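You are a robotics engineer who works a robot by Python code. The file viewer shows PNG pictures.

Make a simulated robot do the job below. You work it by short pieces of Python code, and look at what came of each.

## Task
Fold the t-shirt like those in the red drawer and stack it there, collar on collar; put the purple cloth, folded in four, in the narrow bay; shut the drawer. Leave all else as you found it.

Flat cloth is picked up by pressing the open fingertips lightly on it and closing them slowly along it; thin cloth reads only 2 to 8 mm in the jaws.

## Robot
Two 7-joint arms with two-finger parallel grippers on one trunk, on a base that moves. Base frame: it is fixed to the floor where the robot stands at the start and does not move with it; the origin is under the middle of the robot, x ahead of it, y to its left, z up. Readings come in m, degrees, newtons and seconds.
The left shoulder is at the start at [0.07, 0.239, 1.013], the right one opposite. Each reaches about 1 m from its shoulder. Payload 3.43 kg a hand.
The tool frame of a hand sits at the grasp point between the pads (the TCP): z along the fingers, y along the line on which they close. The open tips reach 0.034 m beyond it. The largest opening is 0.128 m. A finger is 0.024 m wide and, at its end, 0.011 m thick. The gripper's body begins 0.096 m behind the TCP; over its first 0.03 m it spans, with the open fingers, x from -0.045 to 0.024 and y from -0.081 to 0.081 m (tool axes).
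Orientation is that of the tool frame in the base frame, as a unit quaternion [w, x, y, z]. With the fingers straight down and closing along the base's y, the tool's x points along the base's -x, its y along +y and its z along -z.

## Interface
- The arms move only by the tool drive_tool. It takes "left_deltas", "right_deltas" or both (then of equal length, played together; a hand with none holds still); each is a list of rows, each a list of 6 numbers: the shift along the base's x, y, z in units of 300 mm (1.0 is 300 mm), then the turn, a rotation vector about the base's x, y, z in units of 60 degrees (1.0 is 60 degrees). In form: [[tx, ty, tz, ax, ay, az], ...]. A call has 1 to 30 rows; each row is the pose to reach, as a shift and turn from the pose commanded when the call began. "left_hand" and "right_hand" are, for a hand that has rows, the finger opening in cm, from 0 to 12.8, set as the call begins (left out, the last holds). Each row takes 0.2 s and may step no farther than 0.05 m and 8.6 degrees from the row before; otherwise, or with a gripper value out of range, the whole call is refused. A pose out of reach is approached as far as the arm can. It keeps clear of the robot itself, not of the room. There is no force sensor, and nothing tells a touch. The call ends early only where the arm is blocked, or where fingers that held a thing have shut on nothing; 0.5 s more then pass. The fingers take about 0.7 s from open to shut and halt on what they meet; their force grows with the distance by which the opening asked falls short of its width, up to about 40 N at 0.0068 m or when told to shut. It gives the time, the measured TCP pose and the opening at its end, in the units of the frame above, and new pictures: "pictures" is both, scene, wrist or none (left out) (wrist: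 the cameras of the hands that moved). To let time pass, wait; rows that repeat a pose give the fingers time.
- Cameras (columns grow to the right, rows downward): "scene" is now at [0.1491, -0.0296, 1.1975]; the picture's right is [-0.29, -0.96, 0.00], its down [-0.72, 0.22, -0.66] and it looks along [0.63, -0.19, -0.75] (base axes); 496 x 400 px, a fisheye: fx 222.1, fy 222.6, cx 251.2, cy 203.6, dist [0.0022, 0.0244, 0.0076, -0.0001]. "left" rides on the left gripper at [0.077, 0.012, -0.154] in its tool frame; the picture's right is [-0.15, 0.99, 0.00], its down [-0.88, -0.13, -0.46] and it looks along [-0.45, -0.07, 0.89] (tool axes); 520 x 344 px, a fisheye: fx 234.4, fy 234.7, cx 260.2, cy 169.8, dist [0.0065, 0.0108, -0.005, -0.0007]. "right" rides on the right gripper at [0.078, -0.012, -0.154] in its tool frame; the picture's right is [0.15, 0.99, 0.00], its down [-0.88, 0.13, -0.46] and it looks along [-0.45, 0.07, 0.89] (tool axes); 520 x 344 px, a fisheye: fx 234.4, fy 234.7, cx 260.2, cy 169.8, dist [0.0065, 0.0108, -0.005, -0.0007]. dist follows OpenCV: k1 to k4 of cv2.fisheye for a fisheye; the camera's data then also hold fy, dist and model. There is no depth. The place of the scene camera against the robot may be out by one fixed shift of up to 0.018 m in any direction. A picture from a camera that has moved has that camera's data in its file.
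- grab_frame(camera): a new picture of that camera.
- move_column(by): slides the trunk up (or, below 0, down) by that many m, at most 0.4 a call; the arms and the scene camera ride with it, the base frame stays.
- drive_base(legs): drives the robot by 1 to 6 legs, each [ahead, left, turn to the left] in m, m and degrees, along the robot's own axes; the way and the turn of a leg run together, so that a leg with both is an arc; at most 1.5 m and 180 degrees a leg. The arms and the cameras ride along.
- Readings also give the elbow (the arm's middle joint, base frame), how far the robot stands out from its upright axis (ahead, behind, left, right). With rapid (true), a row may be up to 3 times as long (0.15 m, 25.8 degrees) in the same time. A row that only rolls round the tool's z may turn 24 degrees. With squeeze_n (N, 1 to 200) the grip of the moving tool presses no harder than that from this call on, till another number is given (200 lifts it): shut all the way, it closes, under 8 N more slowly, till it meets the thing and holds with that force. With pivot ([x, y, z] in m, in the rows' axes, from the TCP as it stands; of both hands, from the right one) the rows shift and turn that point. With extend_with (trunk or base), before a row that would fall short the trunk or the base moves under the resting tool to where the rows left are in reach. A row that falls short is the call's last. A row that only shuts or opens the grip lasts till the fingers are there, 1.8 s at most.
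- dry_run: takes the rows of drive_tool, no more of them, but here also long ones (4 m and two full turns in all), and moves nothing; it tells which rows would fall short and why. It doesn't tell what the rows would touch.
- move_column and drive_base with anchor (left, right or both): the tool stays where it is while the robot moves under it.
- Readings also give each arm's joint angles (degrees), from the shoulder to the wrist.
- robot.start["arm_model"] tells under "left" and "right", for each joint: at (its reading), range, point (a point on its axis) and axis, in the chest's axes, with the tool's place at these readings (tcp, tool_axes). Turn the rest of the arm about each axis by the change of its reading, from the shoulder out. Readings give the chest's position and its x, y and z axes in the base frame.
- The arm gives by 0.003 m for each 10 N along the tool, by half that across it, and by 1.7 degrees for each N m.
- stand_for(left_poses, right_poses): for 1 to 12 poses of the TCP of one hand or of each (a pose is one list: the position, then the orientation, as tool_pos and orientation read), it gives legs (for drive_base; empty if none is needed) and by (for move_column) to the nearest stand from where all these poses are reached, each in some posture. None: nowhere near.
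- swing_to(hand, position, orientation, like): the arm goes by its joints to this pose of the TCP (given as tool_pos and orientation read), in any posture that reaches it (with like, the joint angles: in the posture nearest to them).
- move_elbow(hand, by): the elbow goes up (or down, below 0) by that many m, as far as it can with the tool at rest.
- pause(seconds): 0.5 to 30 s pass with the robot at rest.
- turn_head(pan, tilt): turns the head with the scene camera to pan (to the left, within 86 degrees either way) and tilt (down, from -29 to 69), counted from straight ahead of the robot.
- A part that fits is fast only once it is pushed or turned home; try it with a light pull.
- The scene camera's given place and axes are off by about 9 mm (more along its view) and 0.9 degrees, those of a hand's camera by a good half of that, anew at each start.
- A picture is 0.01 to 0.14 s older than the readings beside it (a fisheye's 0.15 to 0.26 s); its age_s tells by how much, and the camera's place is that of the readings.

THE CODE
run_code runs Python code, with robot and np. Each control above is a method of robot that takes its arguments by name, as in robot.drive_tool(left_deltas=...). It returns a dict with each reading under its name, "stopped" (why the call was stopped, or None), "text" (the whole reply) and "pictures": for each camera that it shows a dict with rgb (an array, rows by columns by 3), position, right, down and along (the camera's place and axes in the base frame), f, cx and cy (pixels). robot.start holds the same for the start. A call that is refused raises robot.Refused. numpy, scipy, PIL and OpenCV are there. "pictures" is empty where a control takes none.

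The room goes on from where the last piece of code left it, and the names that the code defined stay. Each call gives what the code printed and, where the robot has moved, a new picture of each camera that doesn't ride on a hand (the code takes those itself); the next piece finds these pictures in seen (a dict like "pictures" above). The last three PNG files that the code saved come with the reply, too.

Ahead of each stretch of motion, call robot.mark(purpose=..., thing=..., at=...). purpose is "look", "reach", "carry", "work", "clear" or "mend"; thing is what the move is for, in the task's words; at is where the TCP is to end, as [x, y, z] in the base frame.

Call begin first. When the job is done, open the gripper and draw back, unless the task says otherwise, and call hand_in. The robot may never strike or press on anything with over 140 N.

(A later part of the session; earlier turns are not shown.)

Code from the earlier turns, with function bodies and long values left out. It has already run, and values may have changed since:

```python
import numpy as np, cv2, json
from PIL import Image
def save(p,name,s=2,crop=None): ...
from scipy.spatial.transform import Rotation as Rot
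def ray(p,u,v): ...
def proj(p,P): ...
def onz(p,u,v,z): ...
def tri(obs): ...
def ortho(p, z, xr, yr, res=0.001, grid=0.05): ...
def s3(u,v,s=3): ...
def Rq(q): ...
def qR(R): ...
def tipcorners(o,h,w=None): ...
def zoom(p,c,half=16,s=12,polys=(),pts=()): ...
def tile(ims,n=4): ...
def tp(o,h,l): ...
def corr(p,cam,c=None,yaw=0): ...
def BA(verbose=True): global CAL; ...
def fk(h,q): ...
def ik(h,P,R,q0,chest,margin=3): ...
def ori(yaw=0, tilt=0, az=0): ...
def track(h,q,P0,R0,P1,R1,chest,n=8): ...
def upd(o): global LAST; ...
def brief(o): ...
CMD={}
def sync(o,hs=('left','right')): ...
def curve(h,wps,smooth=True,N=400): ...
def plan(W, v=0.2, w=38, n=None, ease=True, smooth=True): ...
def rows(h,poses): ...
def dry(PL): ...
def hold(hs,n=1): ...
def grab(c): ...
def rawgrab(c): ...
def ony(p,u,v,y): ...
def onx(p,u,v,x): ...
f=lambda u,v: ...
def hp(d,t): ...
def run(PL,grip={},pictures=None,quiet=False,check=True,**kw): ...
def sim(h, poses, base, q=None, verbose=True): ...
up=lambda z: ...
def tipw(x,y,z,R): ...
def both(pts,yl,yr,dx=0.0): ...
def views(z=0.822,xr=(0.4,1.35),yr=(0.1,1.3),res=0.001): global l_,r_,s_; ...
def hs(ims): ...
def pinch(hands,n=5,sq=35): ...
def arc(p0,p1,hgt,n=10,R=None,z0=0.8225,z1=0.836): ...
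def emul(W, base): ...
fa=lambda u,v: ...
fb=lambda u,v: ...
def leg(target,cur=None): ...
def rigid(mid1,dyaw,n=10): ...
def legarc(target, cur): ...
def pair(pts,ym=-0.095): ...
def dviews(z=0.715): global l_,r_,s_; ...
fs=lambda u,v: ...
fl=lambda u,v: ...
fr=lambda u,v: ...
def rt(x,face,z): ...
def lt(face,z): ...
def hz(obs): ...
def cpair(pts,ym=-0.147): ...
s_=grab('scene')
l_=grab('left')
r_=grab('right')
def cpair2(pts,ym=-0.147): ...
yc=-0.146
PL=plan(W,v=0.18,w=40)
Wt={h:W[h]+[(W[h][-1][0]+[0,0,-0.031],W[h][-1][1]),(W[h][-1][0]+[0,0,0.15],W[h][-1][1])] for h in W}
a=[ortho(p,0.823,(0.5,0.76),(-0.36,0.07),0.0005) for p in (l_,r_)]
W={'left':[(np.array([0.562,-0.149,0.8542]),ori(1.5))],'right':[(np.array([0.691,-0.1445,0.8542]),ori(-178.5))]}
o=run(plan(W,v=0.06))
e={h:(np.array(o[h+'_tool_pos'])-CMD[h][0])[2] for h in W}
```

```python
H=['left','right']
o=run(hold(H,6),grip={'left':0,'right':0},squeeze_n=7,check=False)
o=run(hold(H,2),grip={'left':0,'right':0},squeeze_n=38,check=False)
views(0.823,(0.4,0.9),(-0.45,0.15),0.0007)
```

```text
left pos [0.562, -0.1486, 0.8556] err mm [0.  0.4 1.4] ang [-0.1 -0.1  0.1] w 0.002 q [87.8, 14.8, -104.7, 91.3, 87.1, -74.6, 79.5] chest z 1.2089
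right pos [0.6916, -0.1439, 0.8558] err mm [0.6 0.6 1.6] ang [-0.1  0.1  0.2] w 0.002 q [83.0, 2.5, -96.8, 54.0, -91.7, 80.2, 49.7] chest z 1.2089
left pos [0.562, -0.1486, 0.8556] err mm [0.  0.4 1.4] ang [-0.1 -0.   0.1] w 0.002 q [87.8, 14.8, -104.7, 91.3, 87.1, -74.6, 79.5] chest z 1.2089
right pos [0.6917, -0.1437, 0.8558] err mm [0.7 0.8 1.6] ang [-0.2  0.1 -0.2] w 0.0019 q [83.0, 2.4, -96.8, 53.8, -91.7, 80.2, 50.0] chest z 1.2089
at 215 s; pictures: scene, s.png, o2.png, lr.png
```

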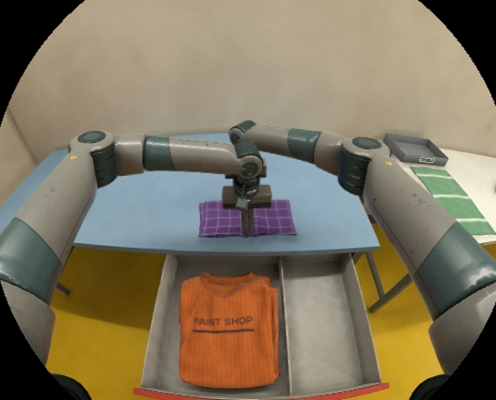

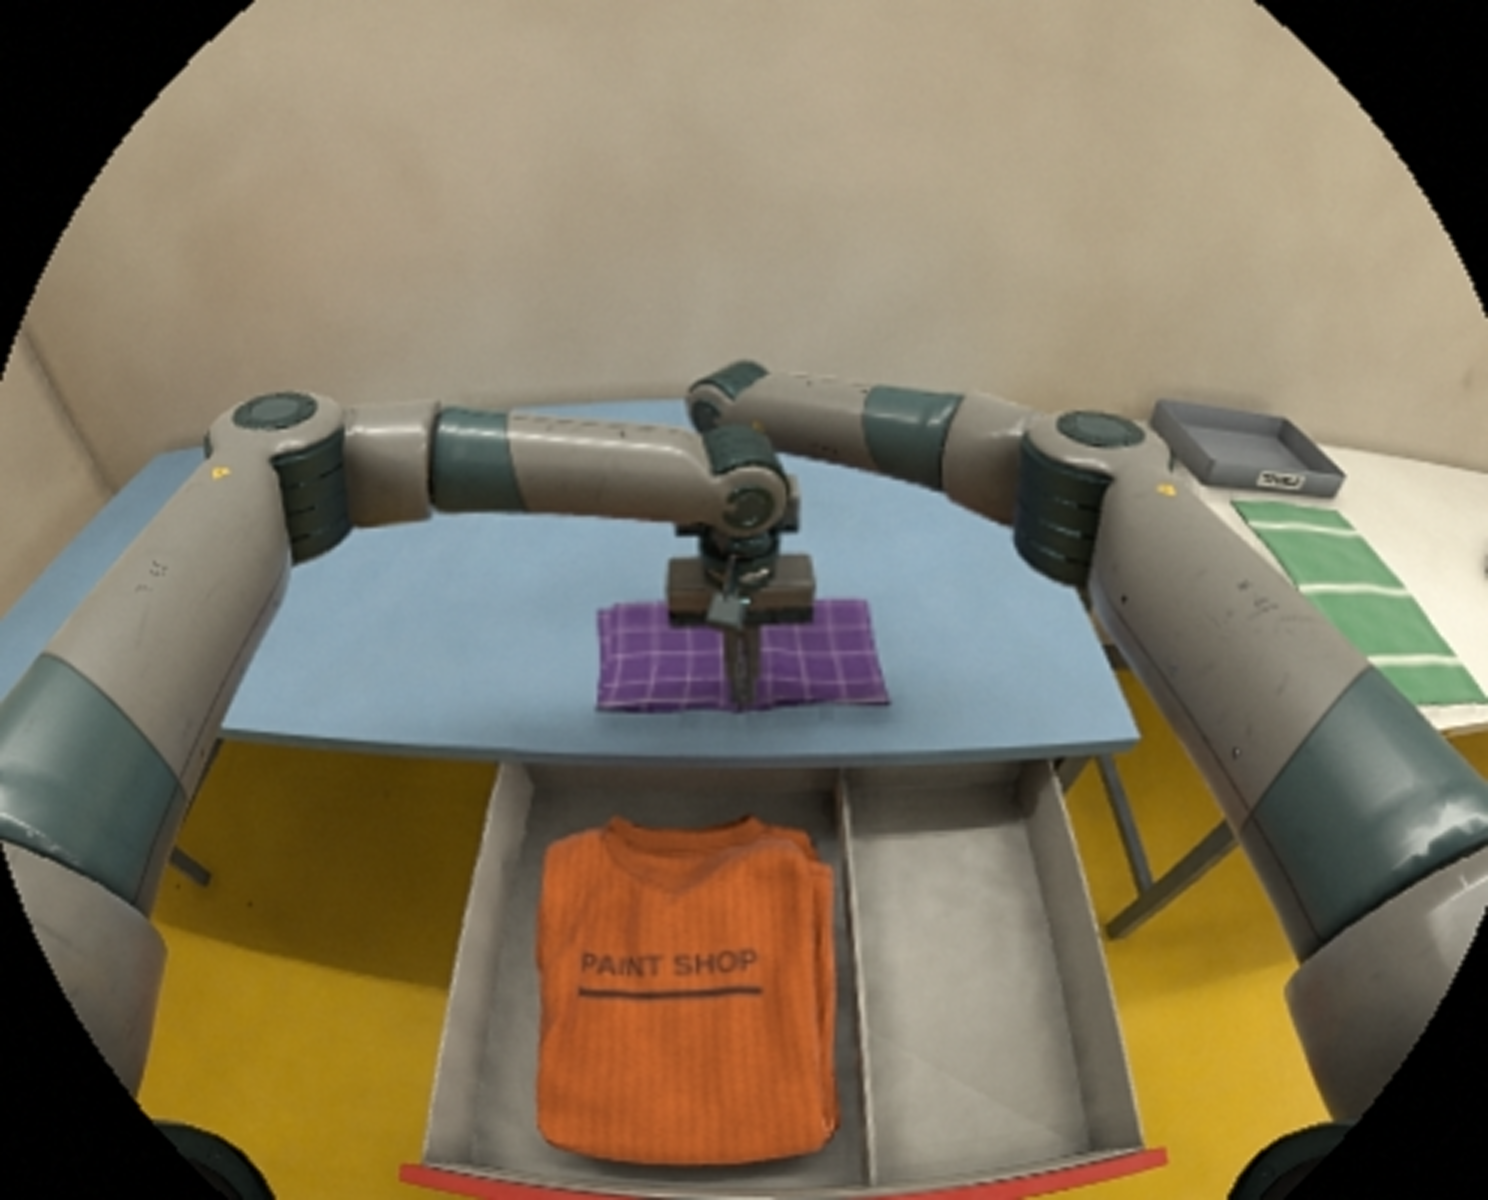

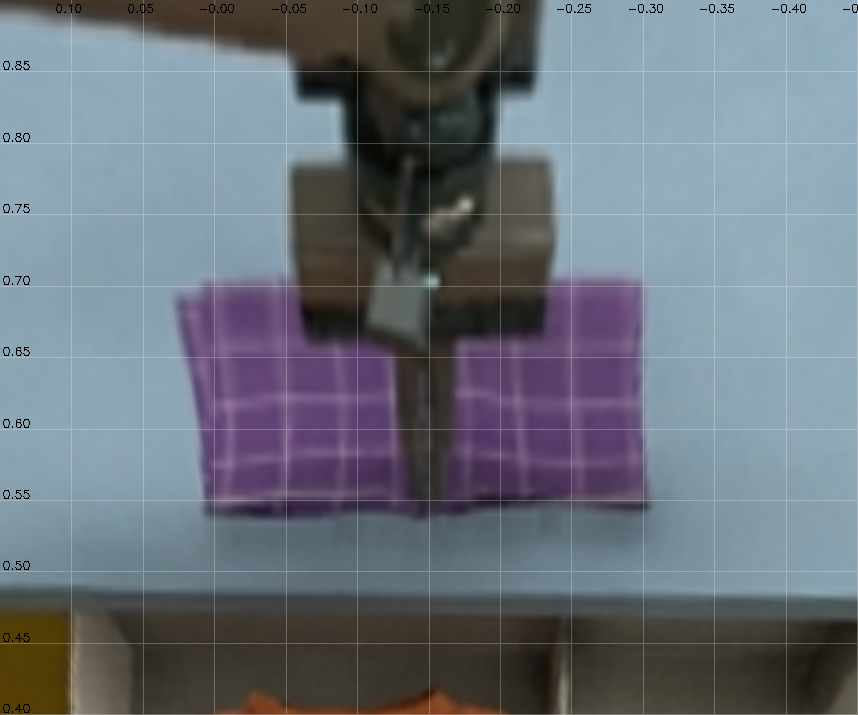

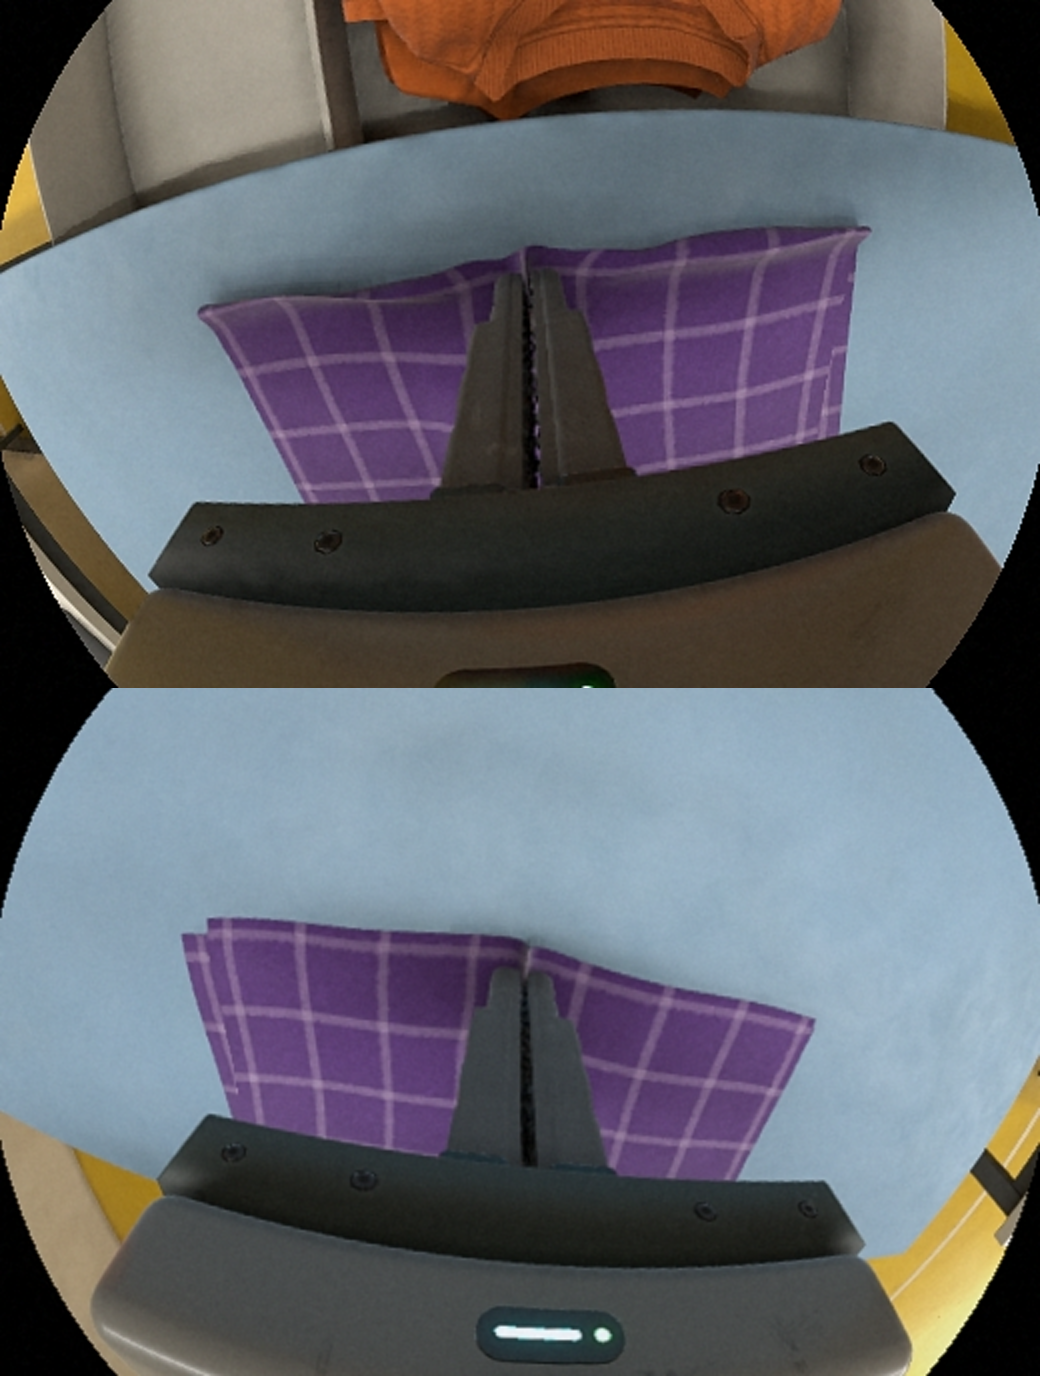

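```python
def avg(cam,n=6):
    ps=[grab(cam) for _ in range(n)]
    p=dict(ps[-1]); p['rgb']=np.mean([q['rgb'].astype(float) for q in ps],0).round().astype(np.uint8); return p
ra=avg('right'); la=avg('left')
def gam(im,g=0.6): return (255*(im/255.)**g).astype(np.uint8)
save(gam(ra['rgb']),'a.png',10,(215,105,315,175)); save(gam(la['rgb']),'b.png',10,(215,100,315,170))
a=[ortho(p,0.823,(0.5,0.76),(-0.36,0.07),0.0005) for p in (la,ra)]
Image.fromarray(np.vstack(a)).save('o.png')
```

```text
at 215 s; pictures: a.png, b.png, o.png
```

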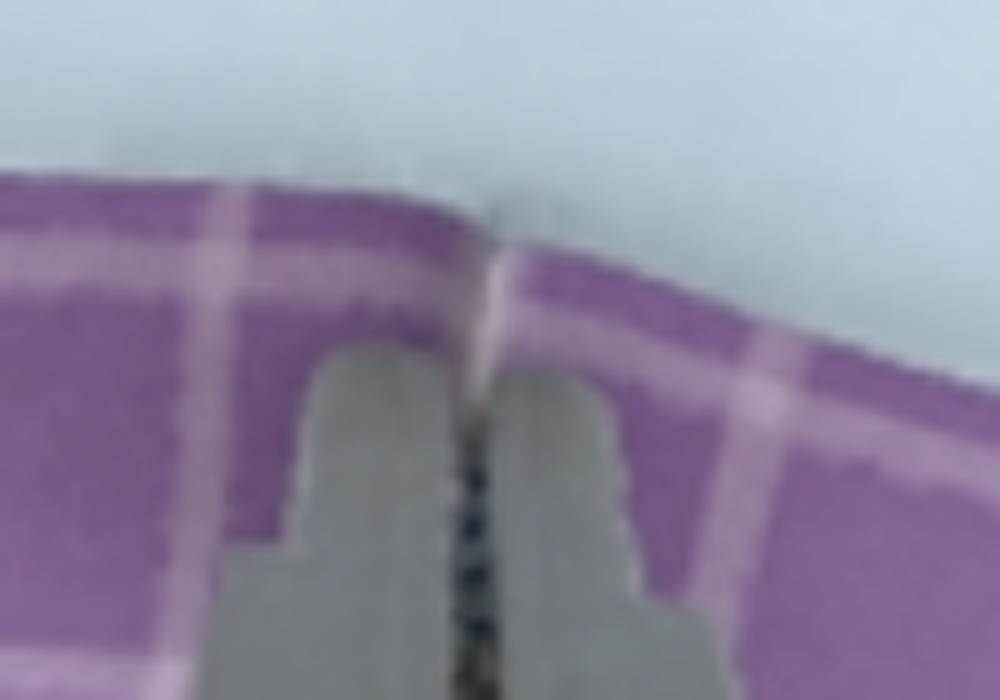

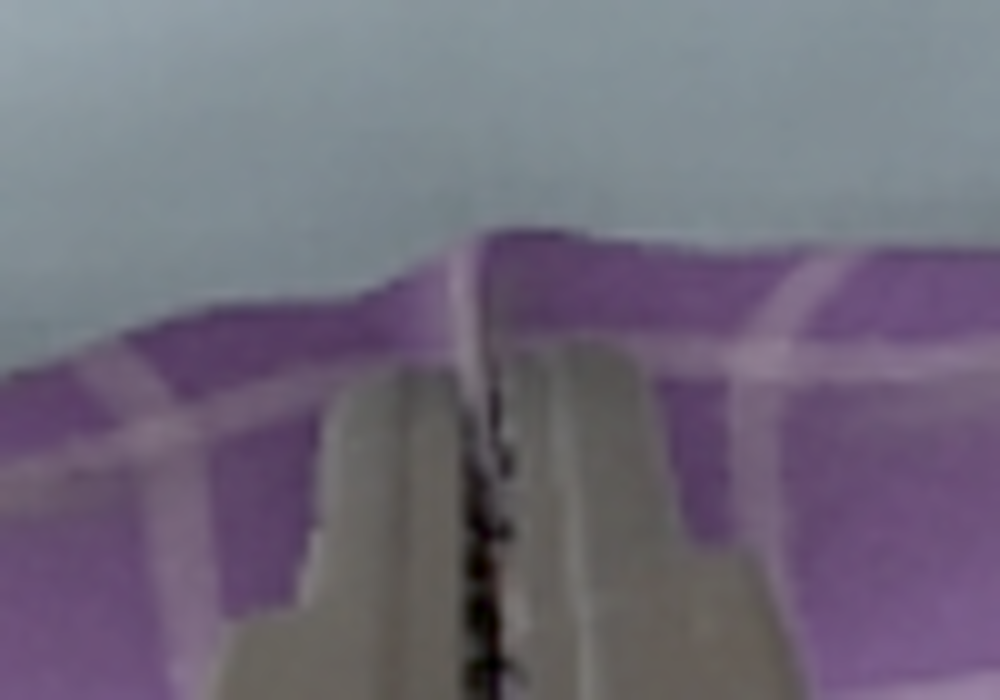

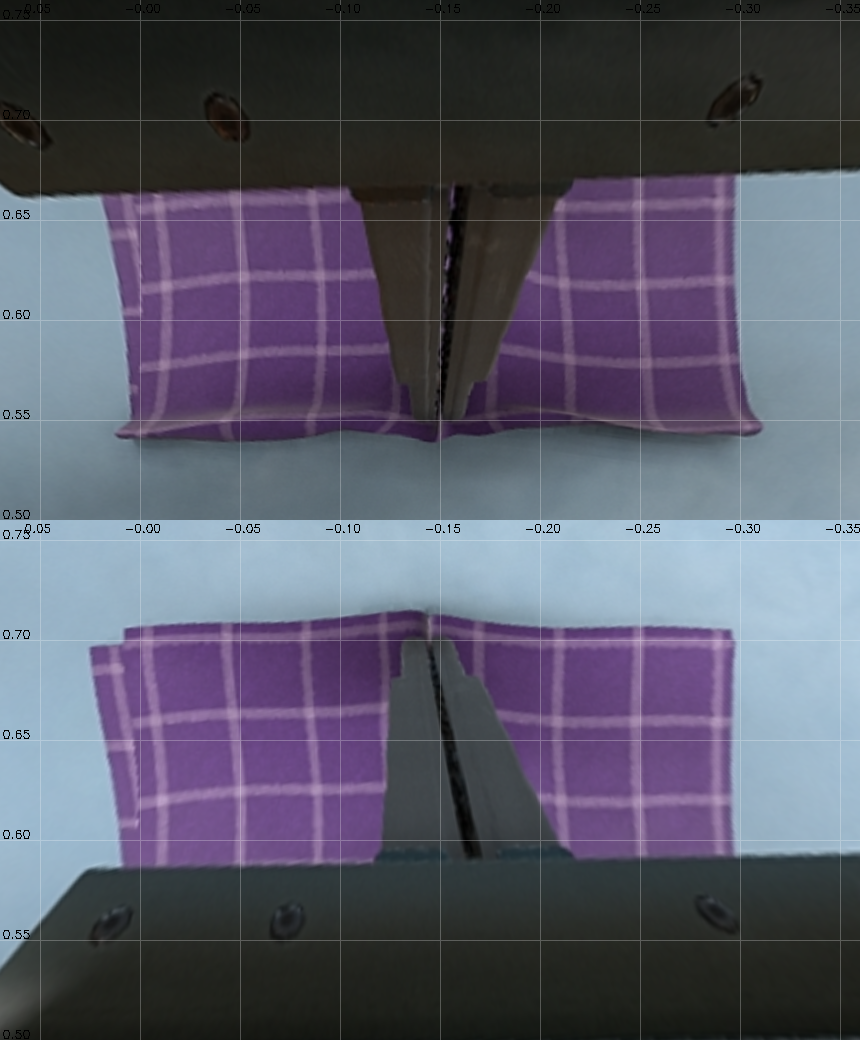

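```python
W={h:[(CMD[h][0]+np.array([0,0,0.075]),CMD[h][1])] for h in H}
robot.mark(purpose='work',thing='purple cloth',at=[0.562,-0.149,1.035])
o=run(plan(W,v=0.09))
views(0.823,(0.4,0.9),(-0.45,0.15),0.0007)
```

```text
left pos [0.5625, -0.1483, 0.9286] err mm [ 0.5  0.7 -0.6] ang [-0.1 -0.   0.1] w 0.002 q [93.9, 15.8, -101.7, 93.8, 92.9, -79.0, 79.7] chest z 1.2069
right pos [0.6912, -0.1443, 0.9292] err mm [0.2 0.2 0. ] ang [-0.1  0.1 -0.4] w 0.0019 q [88.7, 4.0, -94.5, 57.8, -88.9, 85.4, 51.9] chest z 1.2069
at 217 s; pictures: scene, s.png, o2.png, lr.png
```

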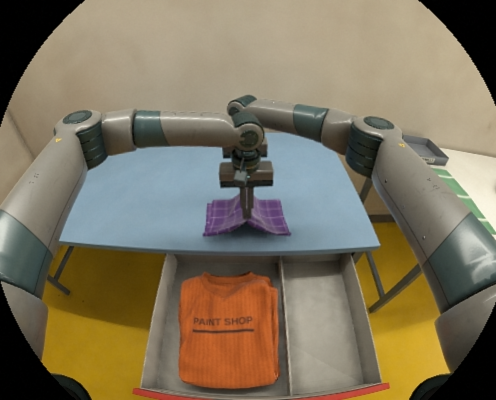

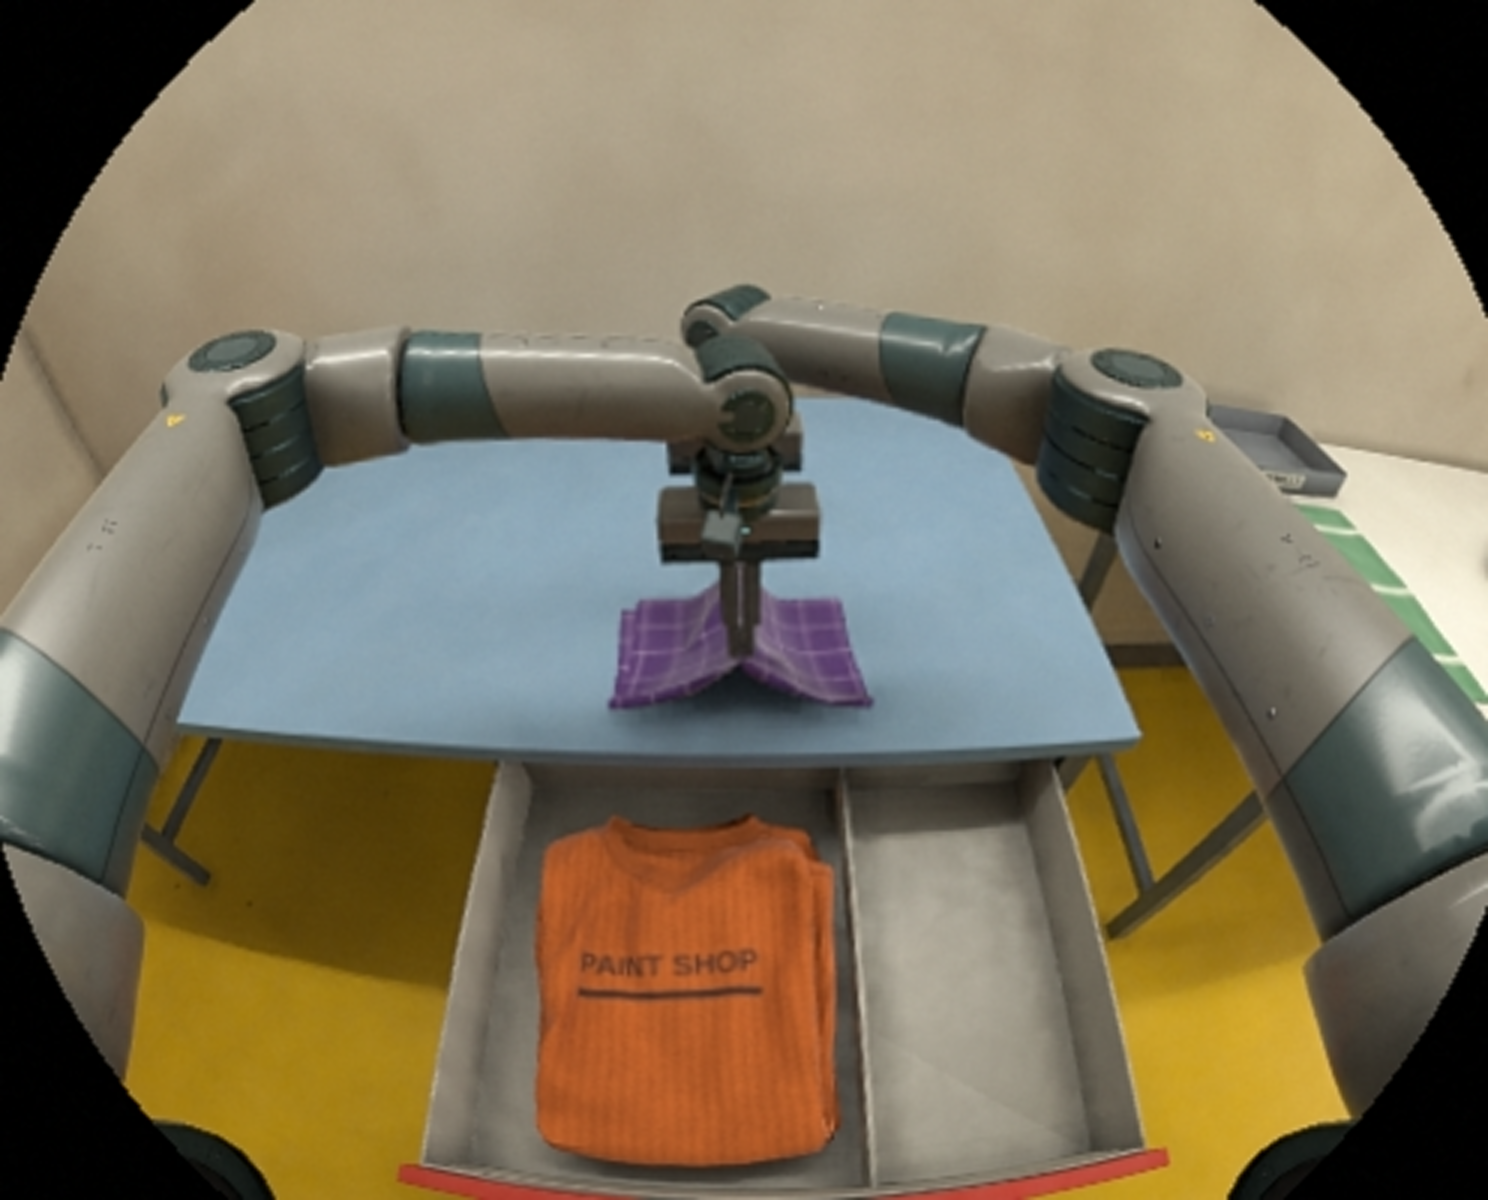

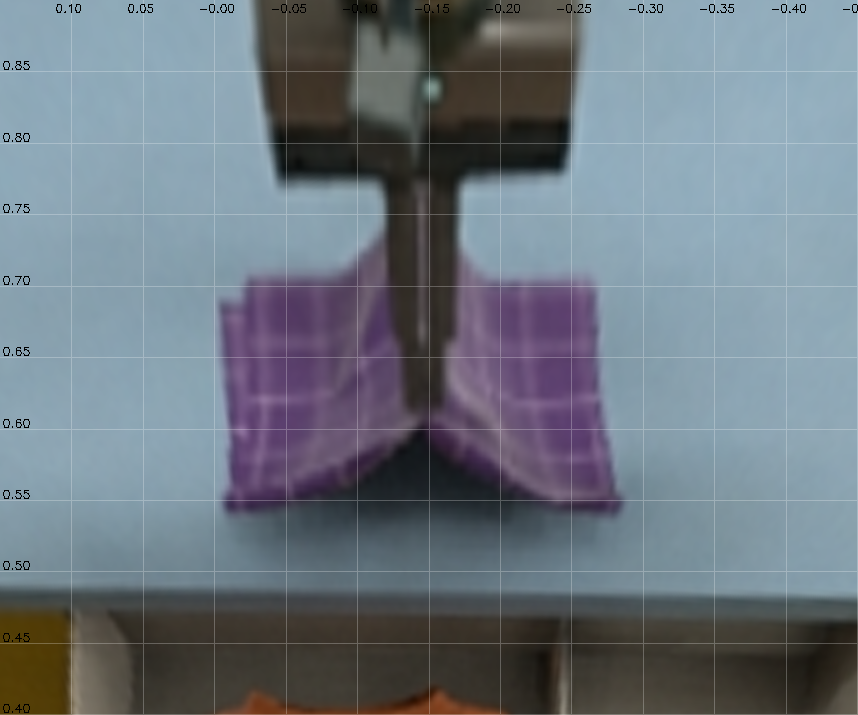

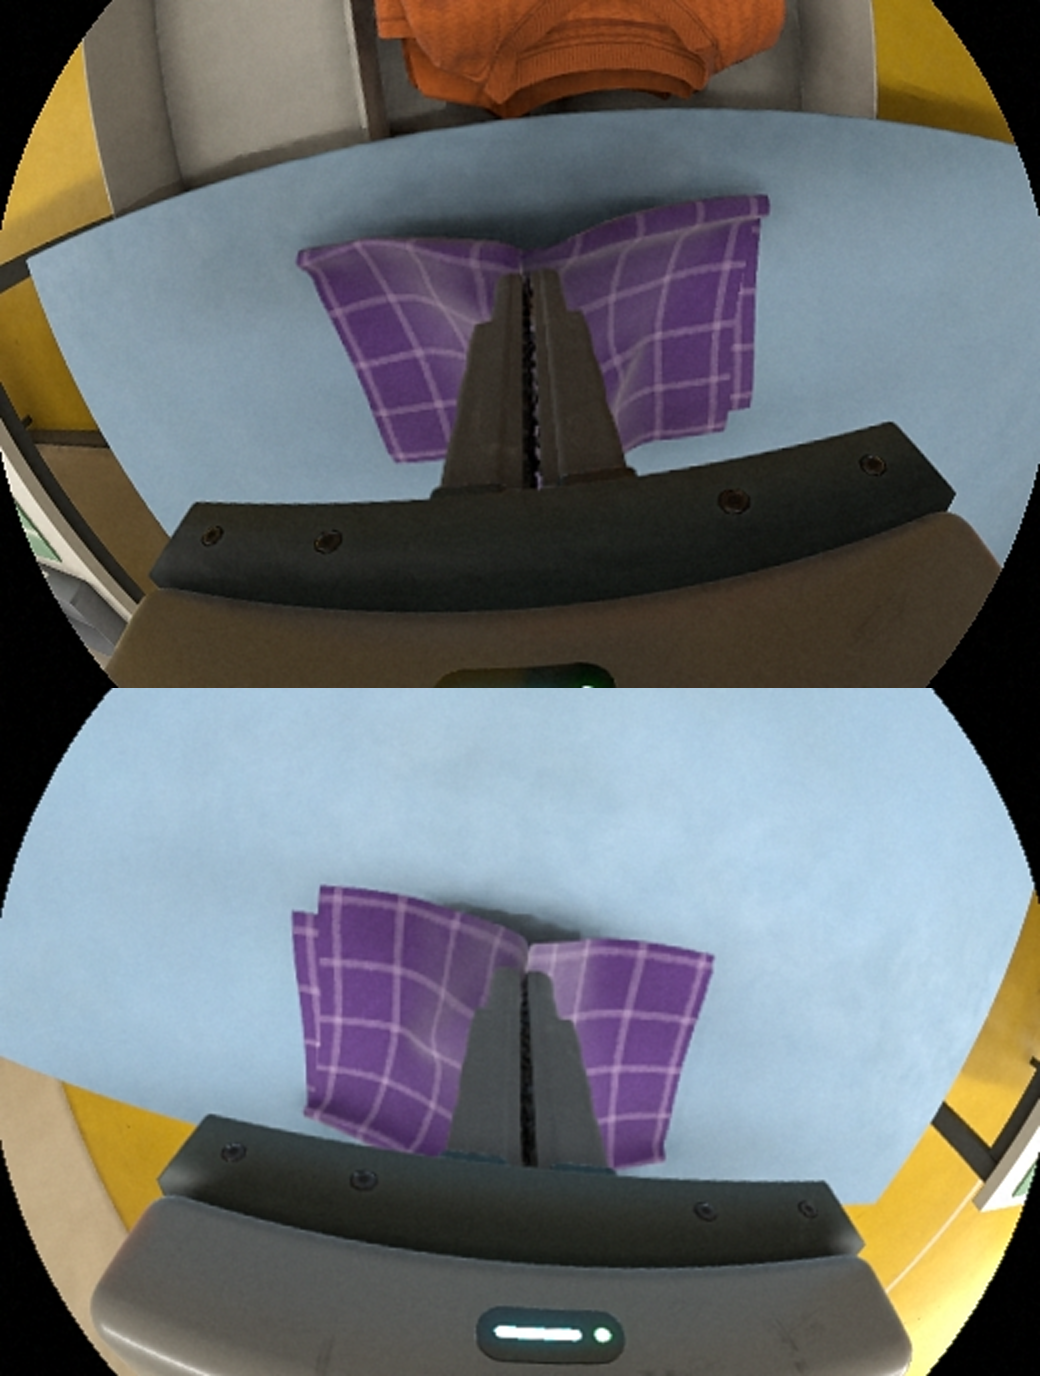

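```python
Image.fromarray(ortho(s_,0.665,(0.0,0.6),(-0.6,0.2),0.0008)).save('o.png')
sp2=np.linalg.norm((CMD['left'][0]-CMD['right'][0])[:2]); print(sp2)
def bpair(pts,ym=-0.378):
    W={'left':[],'right':[]}
    for x,z,t in pts:
        a=-0.6; d=np.array([-np.sin(np.radians(a)),np.cos(np.radians(a))])*sp2/2
        W['left'].append(tipw(x+d[0],ym+d[1],z,ori(-90+a,t,a))); W['right'].append(tipw(x-d[0],ym-d[1],z,ori(-270+a,t,a)))
    return W
lay=[(0.40,0.93,0),(0.395,0.835,0),(0.34,0.775,10),(0.27,0.715,22),(0.225,0.684,30)]
W0=rigid((0.60,-0.20,1.04),-92.1,8)
W0={h:[(CMD[h][0]+np.array([0,0,0.1]),CMD[h][1])]+[(np.r_[P[:2],1.04],R) for P,R in W0[h]] for h in H}
print(dry(plan(W0,v=0.2))['text'])
for b in [(-0.25,-0.152,-0.9),(-0.25,-0.25,-0.9),(-0.22,-0.25,-0.9)]:
    We=emul(bpair(lay),b)
    Wt={h:W0[h]+We[h] for h in H}
    print(b,dry(plan(Wt,v=0.2,n=30))['text'])
```

```text
0.12907846450899535
DRY 16 every row is in reach
every row is in reach
DRY 30 every row is in reach
(-0.25, -0.152, -0.9) every row is in reach
DRY 30 right hand would fall short: row 30 (row 30: joint 5, 7 at its end (1 is at the shoulder); short by 0.008 m and 2.0 degrees; another posture of the arm reaches the last pose; with extend_with the robot looks for a place from which the rows are in reach)
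(-0.25, -0.25, -0.9) right hand would fall short: row 30 (row 30: joint 5, 7 at its end (1 is at the shoulder); short by 0.008 m and 2.0 degrees; another posture of the arm reaches the last pose; with extend_with the robot looks for a place from which the rows are in reach)
DRY 30 right hand would fall short: row 29, 30 (row 29: joint 5, 7 at its end (1 is at the shoulder); short by 0.006 m and 1.0 degrees; another posture of the arm reaches the last pose; with extend_with the robot looks for a place from which the rows are in reach)
(-0.22, -0.25, -0.9) right hand would fall short: row 29, 30 (row 29: joint 5, 7 at its end (1 is at the shoulder); short by 0.006 m and 1.0 degrees; another posture of the arm reaches the last pose; with extend_with the robot looks for a place from which the rows are in reach)
at 217 s; pictures: scene, o.png
```

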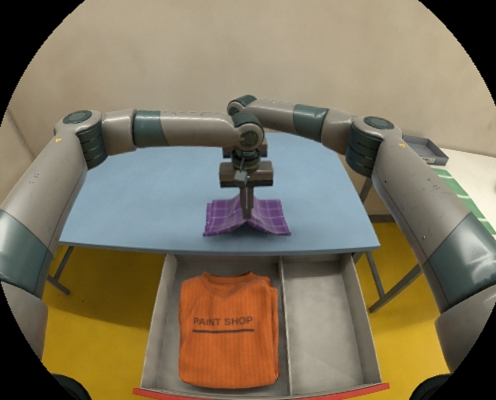

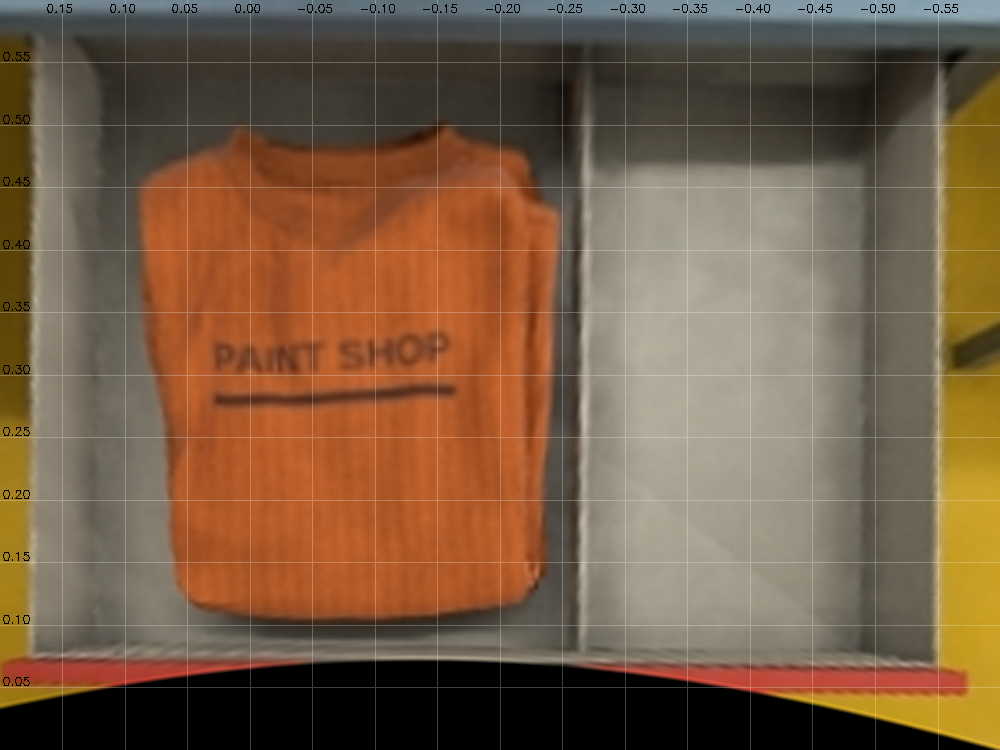

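```python
yaw_now=np.degrees(np.arctan2(*(CMD['right'][0]-CMD['left'][0])[[1,0]])); print(yaw_now)
m0=(CMD['left'][0]+CMD['right'][0])/2
def rigid_path(keys):
    W={h:[] for h in H}
    for mid,dy in keys:
        Rz=Rot.from_euler('z',dy,degrees=True)
        for h in H: W[h].append((np.array(mid)+Rz.apply(CMD[h][0]-m0),Rz*CMD[h][1]))
    return W
keys=[(m0+[0,0,0.05],0),(m0+[0,0,0.095],0)]
for s in np.linspace(0,1,10)[1:]:
    keys.append(((m0[0]+0.008*s,m0[1]+(-0.372-m0[1])*s,1.024+0.026*min(1,s*5)),-92.4*s))
W0=rigid_path(keys)
PL=plan(W0,v=0.13,w=30)
lay=[(0.425,0.93,0),(0.42,0.835,0),(0.365,0.775,9),(0.295,0.715,19),(0.252,0.683,25)]
We=emul(bpair(lay,-0.375),(-0.25,-0.152,-0.9))
print(dry(plan({h:W0[h]+We[h] for h in H},v=0.2,n=30))['text'])
robot.mark(purpose='carry',thing='purple cloth',at=[0.238,-0.311,0.714])
o=run(PL)
views(0.823,(0.4,0.9),(-0.6,0.0),0.0007)
```

```text
1.997879856476678
DRY 30 every row is in reach
every row is in reach
left pos [0.6357, -0.308, 1.0495] err mm [ 0.7 -0.5 -0.5] ang [-0.1 -0.1  0.3] w 0.002 q [97.5, -9.8, -89.8, 51.9, 96.2, -93.3, -28.0] chest z 1.2096
right pos [0.6342, -0.4372, 1.0493] err mm [ 0.2 -0.7 -0.7] ang [-0.3  0.2  0.1] w 0.0017 q [100.4, 40.5, -94.7, 86.2, -82.7, 92.8, 135.6] chest z 1.2096
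at 223 s; pictures: scene, s.png, o2.png, lr.png
```

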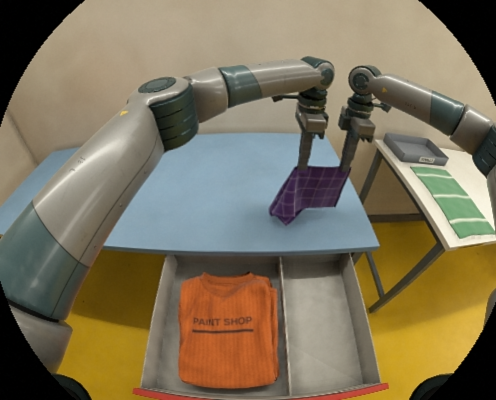

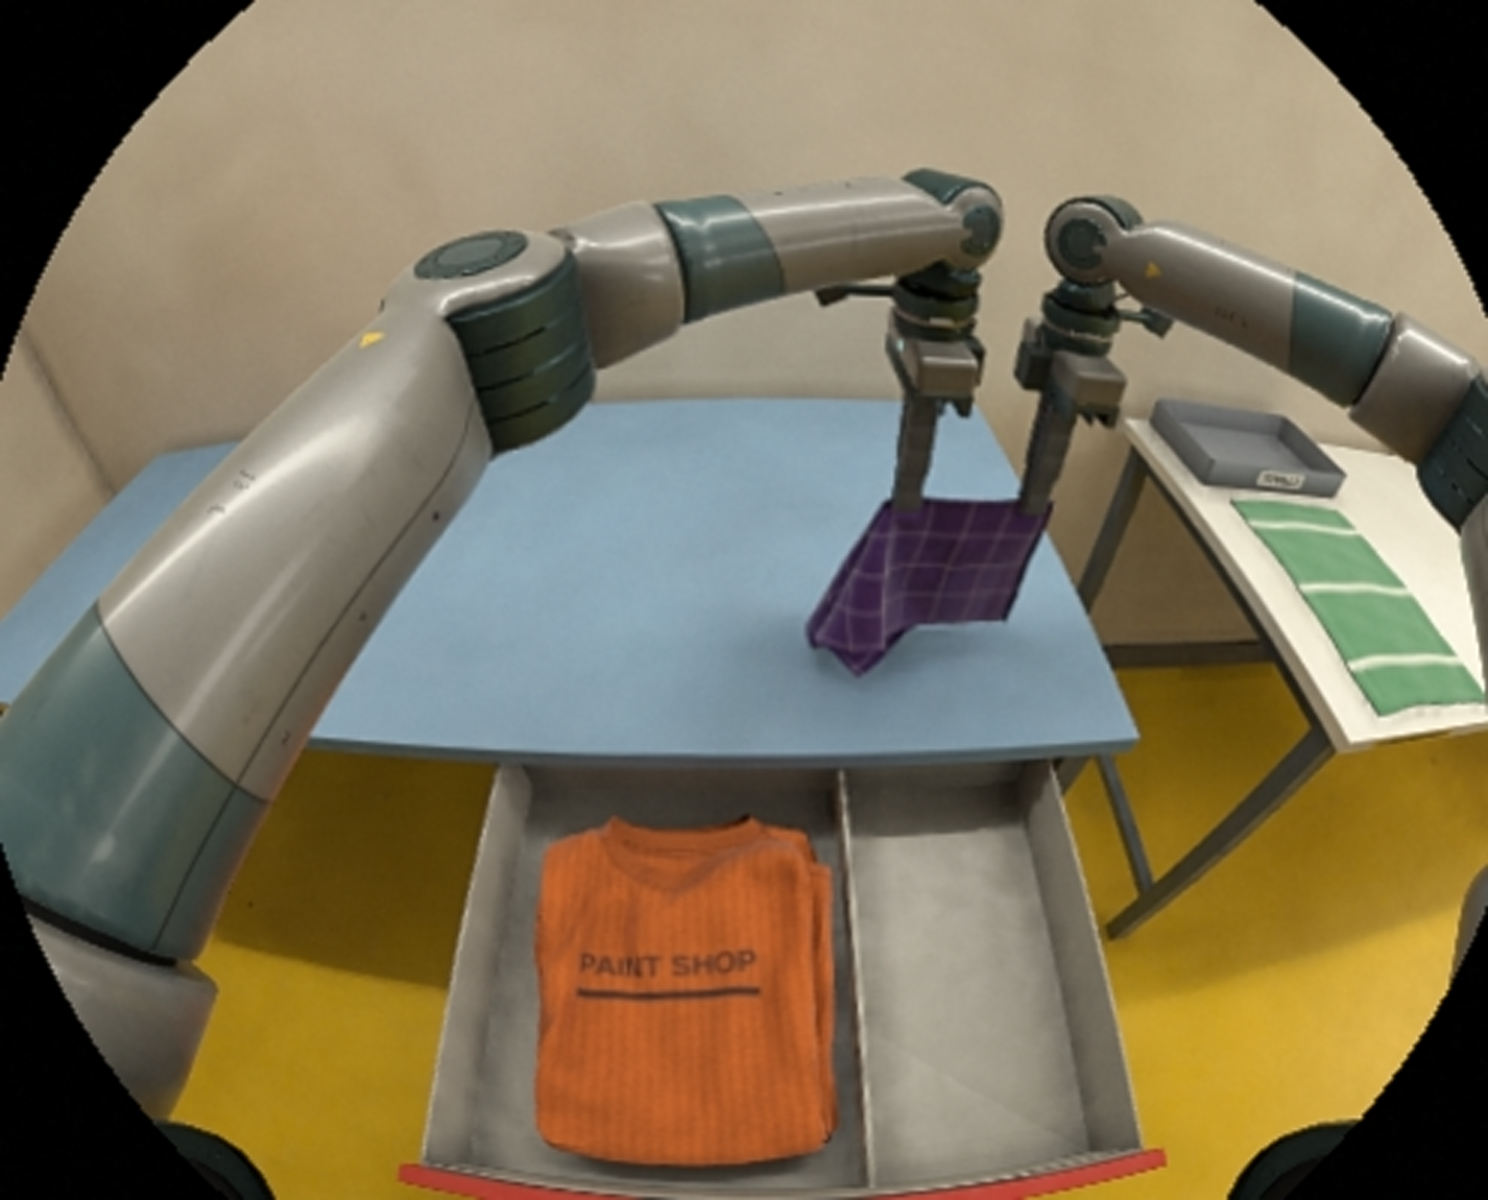

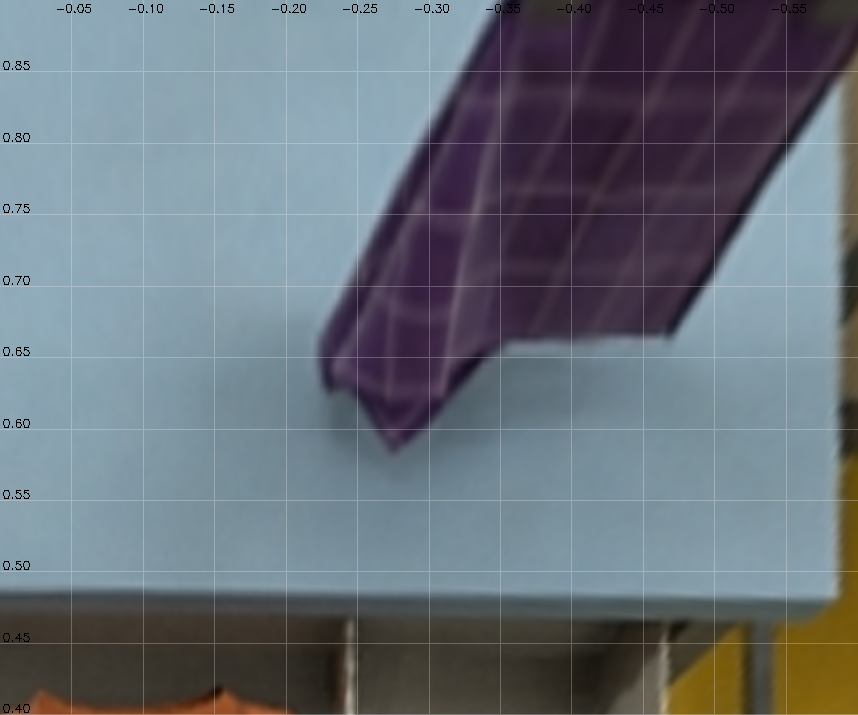

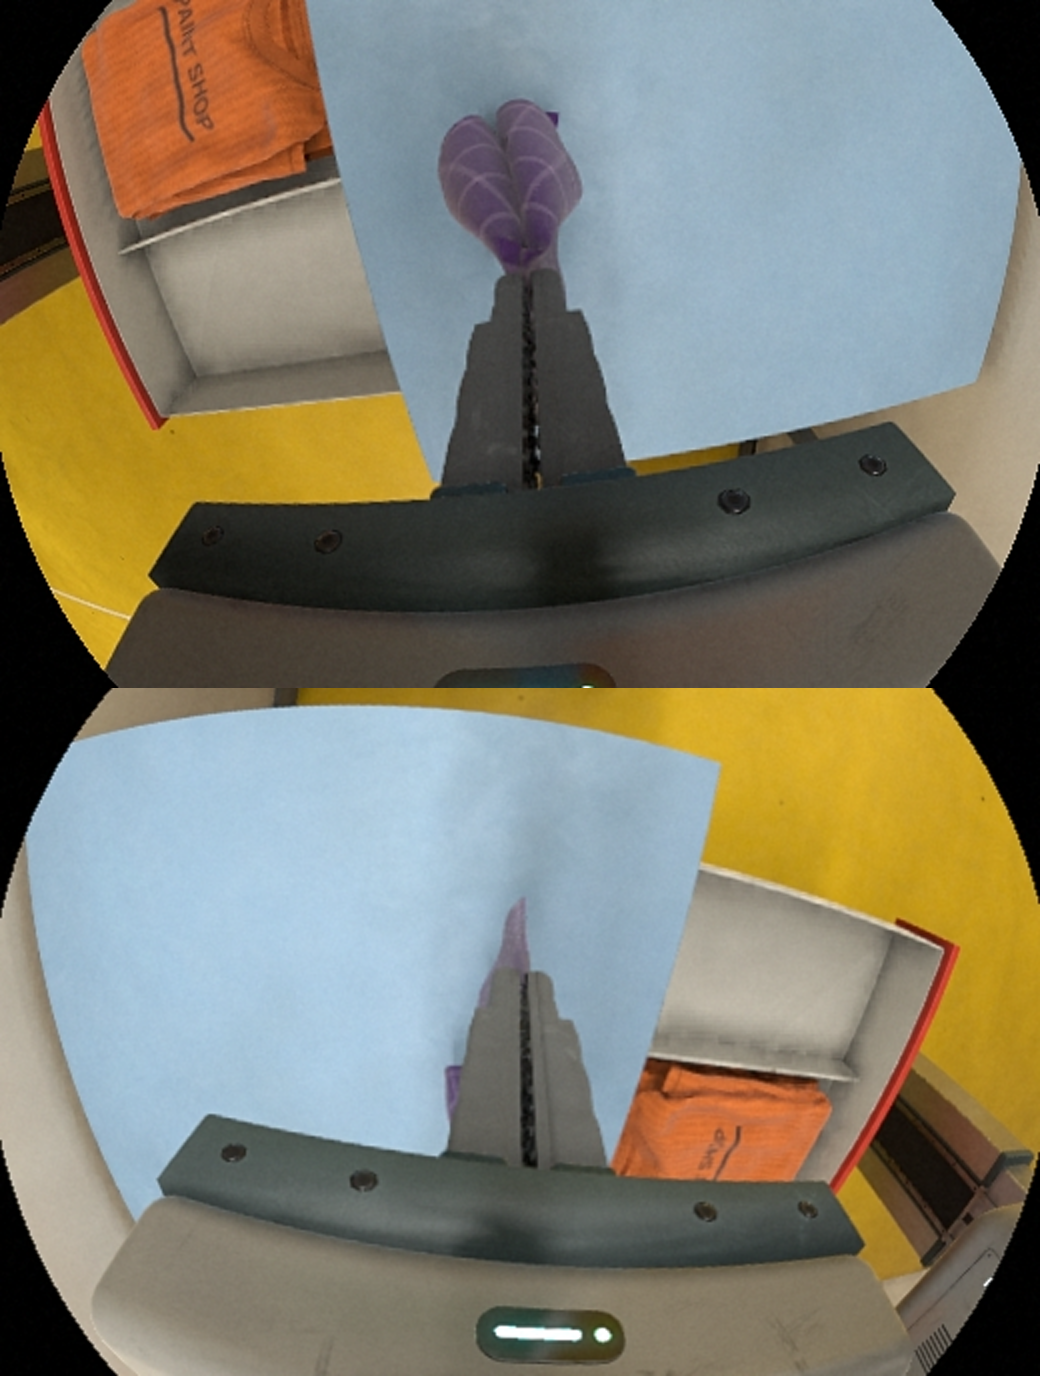

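```python
import linecache
ks=[k for k in linecache.cache if not k.endswith('.py') or 'piece' in k]
print(len(ks),ks[:3],ks[-3:])
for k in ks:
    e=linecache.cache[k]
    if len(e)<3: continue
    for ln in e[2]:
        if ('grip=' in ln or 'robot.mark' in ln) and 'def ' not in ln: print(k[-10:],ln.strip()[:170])
sa=avg('scene'); save(gam(sa['rgb'],0.7),'a.png',10,(255,150,365,240))
la=avg('left'); save(gam(la['rgb'],0.8),'b.png',8,(200,35,320,155))
```

```text
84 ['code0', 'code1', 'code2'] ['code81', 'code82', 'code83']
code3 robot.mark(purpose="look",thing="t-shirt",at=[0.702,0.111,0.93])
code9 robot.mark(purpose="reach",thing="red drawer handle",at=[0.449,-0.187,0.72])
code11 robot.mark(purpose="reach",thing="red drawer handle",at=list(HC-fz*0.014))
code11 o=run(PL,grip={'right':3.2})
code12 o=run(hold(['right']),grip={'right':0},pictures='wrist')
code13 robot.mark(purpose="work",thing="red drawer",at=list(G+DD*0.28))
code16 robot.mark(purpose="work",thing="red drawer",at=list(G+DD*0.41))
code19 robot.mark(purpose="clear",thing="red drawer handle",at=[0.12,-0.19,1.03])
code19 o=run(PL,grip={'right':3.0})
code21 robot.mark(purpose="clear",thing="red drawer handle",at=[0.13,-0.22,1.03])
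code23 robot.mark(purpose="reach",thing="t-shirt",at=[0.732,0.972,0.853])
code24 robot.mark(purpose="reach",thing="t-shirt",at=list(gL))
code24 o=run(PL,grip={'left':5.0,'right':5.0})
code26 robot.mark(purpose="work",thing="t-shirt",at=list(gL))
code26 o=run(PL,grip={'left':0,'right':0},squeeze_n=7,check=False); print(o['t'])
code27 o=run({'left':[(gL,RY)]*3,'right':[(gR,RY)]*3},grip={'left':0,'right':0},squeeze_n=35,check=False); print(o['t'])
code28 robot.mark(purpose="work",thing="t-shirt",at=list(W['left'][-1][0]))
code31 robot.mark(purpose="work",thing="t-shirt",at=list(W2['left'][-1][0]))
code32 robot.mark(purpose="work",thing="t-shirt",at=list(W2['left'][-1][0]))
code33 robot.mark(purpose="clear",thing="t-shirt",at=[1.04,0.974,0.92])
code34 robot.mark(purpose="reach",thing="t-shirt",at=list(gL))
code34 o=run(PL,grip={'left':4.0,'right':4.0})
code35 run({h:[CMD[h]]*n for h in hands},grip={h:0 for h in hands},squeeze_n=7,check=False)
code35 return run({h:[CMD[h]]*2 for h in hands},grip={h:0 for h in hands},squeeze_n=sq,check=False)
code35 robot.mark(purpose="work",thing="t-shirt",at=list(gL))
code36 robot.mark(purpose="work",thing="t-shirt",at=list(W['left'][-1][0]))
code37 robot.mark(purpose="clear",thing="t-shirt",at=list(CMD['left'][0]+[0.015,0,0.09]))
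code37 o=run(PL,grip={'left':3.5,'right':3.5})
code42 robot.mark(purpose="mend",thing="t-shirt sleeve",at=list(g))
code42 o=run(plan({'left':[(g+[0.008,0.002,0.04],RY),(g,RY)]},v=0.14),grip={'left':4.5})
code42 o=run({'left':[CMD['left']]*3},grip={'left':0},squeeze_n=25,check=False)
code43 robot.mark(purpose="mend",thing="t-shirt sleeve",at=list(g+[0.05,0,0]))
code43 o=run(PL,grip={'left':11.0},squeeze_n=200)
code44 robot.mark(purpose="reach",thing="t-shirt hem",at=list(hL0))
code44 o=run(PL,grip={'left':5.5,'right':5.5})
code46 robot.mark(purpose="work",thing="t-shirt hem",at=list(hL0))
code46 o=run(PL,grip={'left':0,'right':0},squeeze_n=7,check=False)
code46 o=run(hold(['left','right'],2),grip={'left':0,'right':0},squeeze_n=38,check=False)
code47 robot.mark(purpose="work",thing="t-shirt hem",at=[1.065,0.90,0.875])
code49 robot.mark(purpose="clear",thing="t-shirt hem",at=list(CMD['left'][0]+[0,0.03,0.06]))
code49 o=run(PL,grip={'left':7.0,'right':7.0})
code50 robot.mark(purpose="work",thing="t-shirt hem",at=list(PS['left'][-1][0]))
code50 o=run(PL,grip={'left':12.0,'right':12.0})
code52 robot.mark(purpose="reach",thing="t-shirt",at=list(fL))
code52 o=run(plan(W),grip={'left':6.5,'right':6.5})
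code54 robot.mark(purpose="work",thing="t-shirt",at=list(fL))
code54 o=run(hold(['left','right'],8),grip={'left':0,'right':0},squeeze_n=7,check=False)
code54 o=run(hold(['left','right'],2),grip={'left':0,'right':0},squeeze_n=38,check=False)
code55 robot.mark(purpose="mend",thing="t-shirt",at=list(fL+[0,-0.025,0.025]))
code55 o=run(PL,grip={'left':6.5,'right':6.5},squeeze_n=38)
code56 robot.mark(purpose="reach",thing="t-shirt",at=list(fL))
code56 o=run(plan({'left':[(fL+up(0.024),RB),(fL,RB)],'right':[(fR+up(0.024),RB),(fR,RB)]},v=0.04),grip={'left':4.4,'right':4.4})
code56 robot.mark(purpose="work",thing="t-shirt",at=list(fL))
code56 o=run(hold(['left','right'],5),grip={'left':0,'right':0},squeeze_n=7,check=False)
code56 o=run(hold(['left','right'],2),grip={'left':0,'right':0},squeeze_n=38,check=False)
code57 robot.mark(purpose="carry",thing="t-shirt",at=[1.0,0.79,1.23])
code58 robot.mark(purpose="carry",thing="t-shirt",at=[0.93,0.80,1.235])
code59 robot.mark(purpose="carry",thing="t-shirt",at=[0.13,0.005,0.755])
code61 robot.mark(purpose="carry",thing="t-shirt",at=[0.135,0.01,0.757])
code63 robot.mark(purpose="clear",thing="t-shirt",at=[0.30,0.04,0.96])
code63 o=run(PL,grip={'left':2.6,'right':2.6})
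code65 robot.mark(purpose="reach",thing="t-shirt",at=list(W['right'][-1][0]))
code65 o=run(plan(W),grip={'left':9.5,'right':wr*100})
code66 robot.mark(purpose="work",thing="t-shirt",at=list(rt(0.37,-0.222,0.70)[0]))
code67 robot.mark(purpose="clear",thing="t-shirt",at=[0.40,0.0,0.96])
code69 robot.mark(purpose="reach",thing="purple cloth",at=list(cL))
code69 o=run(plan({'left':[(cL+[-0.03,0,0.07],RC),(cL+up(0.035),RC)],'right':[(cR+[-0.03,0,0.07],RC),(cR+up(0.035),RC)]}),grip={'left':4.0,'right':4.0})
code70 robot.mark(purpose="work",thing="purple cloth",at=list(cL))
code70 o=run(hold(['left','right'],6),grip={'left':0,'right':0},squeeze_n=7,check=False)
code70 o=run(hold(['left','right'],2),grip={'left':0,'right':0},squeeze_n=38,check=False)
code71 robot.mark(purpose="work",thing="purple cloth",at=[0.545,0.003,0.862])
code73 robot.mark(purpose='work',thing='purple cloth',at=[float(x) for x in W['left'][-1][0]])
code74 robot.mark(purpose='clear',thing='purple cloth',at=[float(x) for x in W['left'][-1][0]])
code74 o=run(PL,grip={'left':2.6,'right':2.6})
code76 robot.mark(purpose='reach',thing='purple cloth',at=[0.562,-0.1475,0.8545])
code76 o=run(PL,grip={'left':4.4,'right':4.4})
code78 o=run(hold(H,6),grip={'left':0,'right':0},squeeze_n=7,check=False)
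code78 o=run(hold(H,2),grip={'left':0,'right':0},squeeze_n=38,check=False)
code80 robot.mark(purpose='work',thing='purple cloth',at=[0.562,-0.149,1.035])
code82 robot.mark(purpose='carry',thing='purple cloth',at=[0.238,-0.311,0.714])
at 223 s; pictures: a.png, b.png
```

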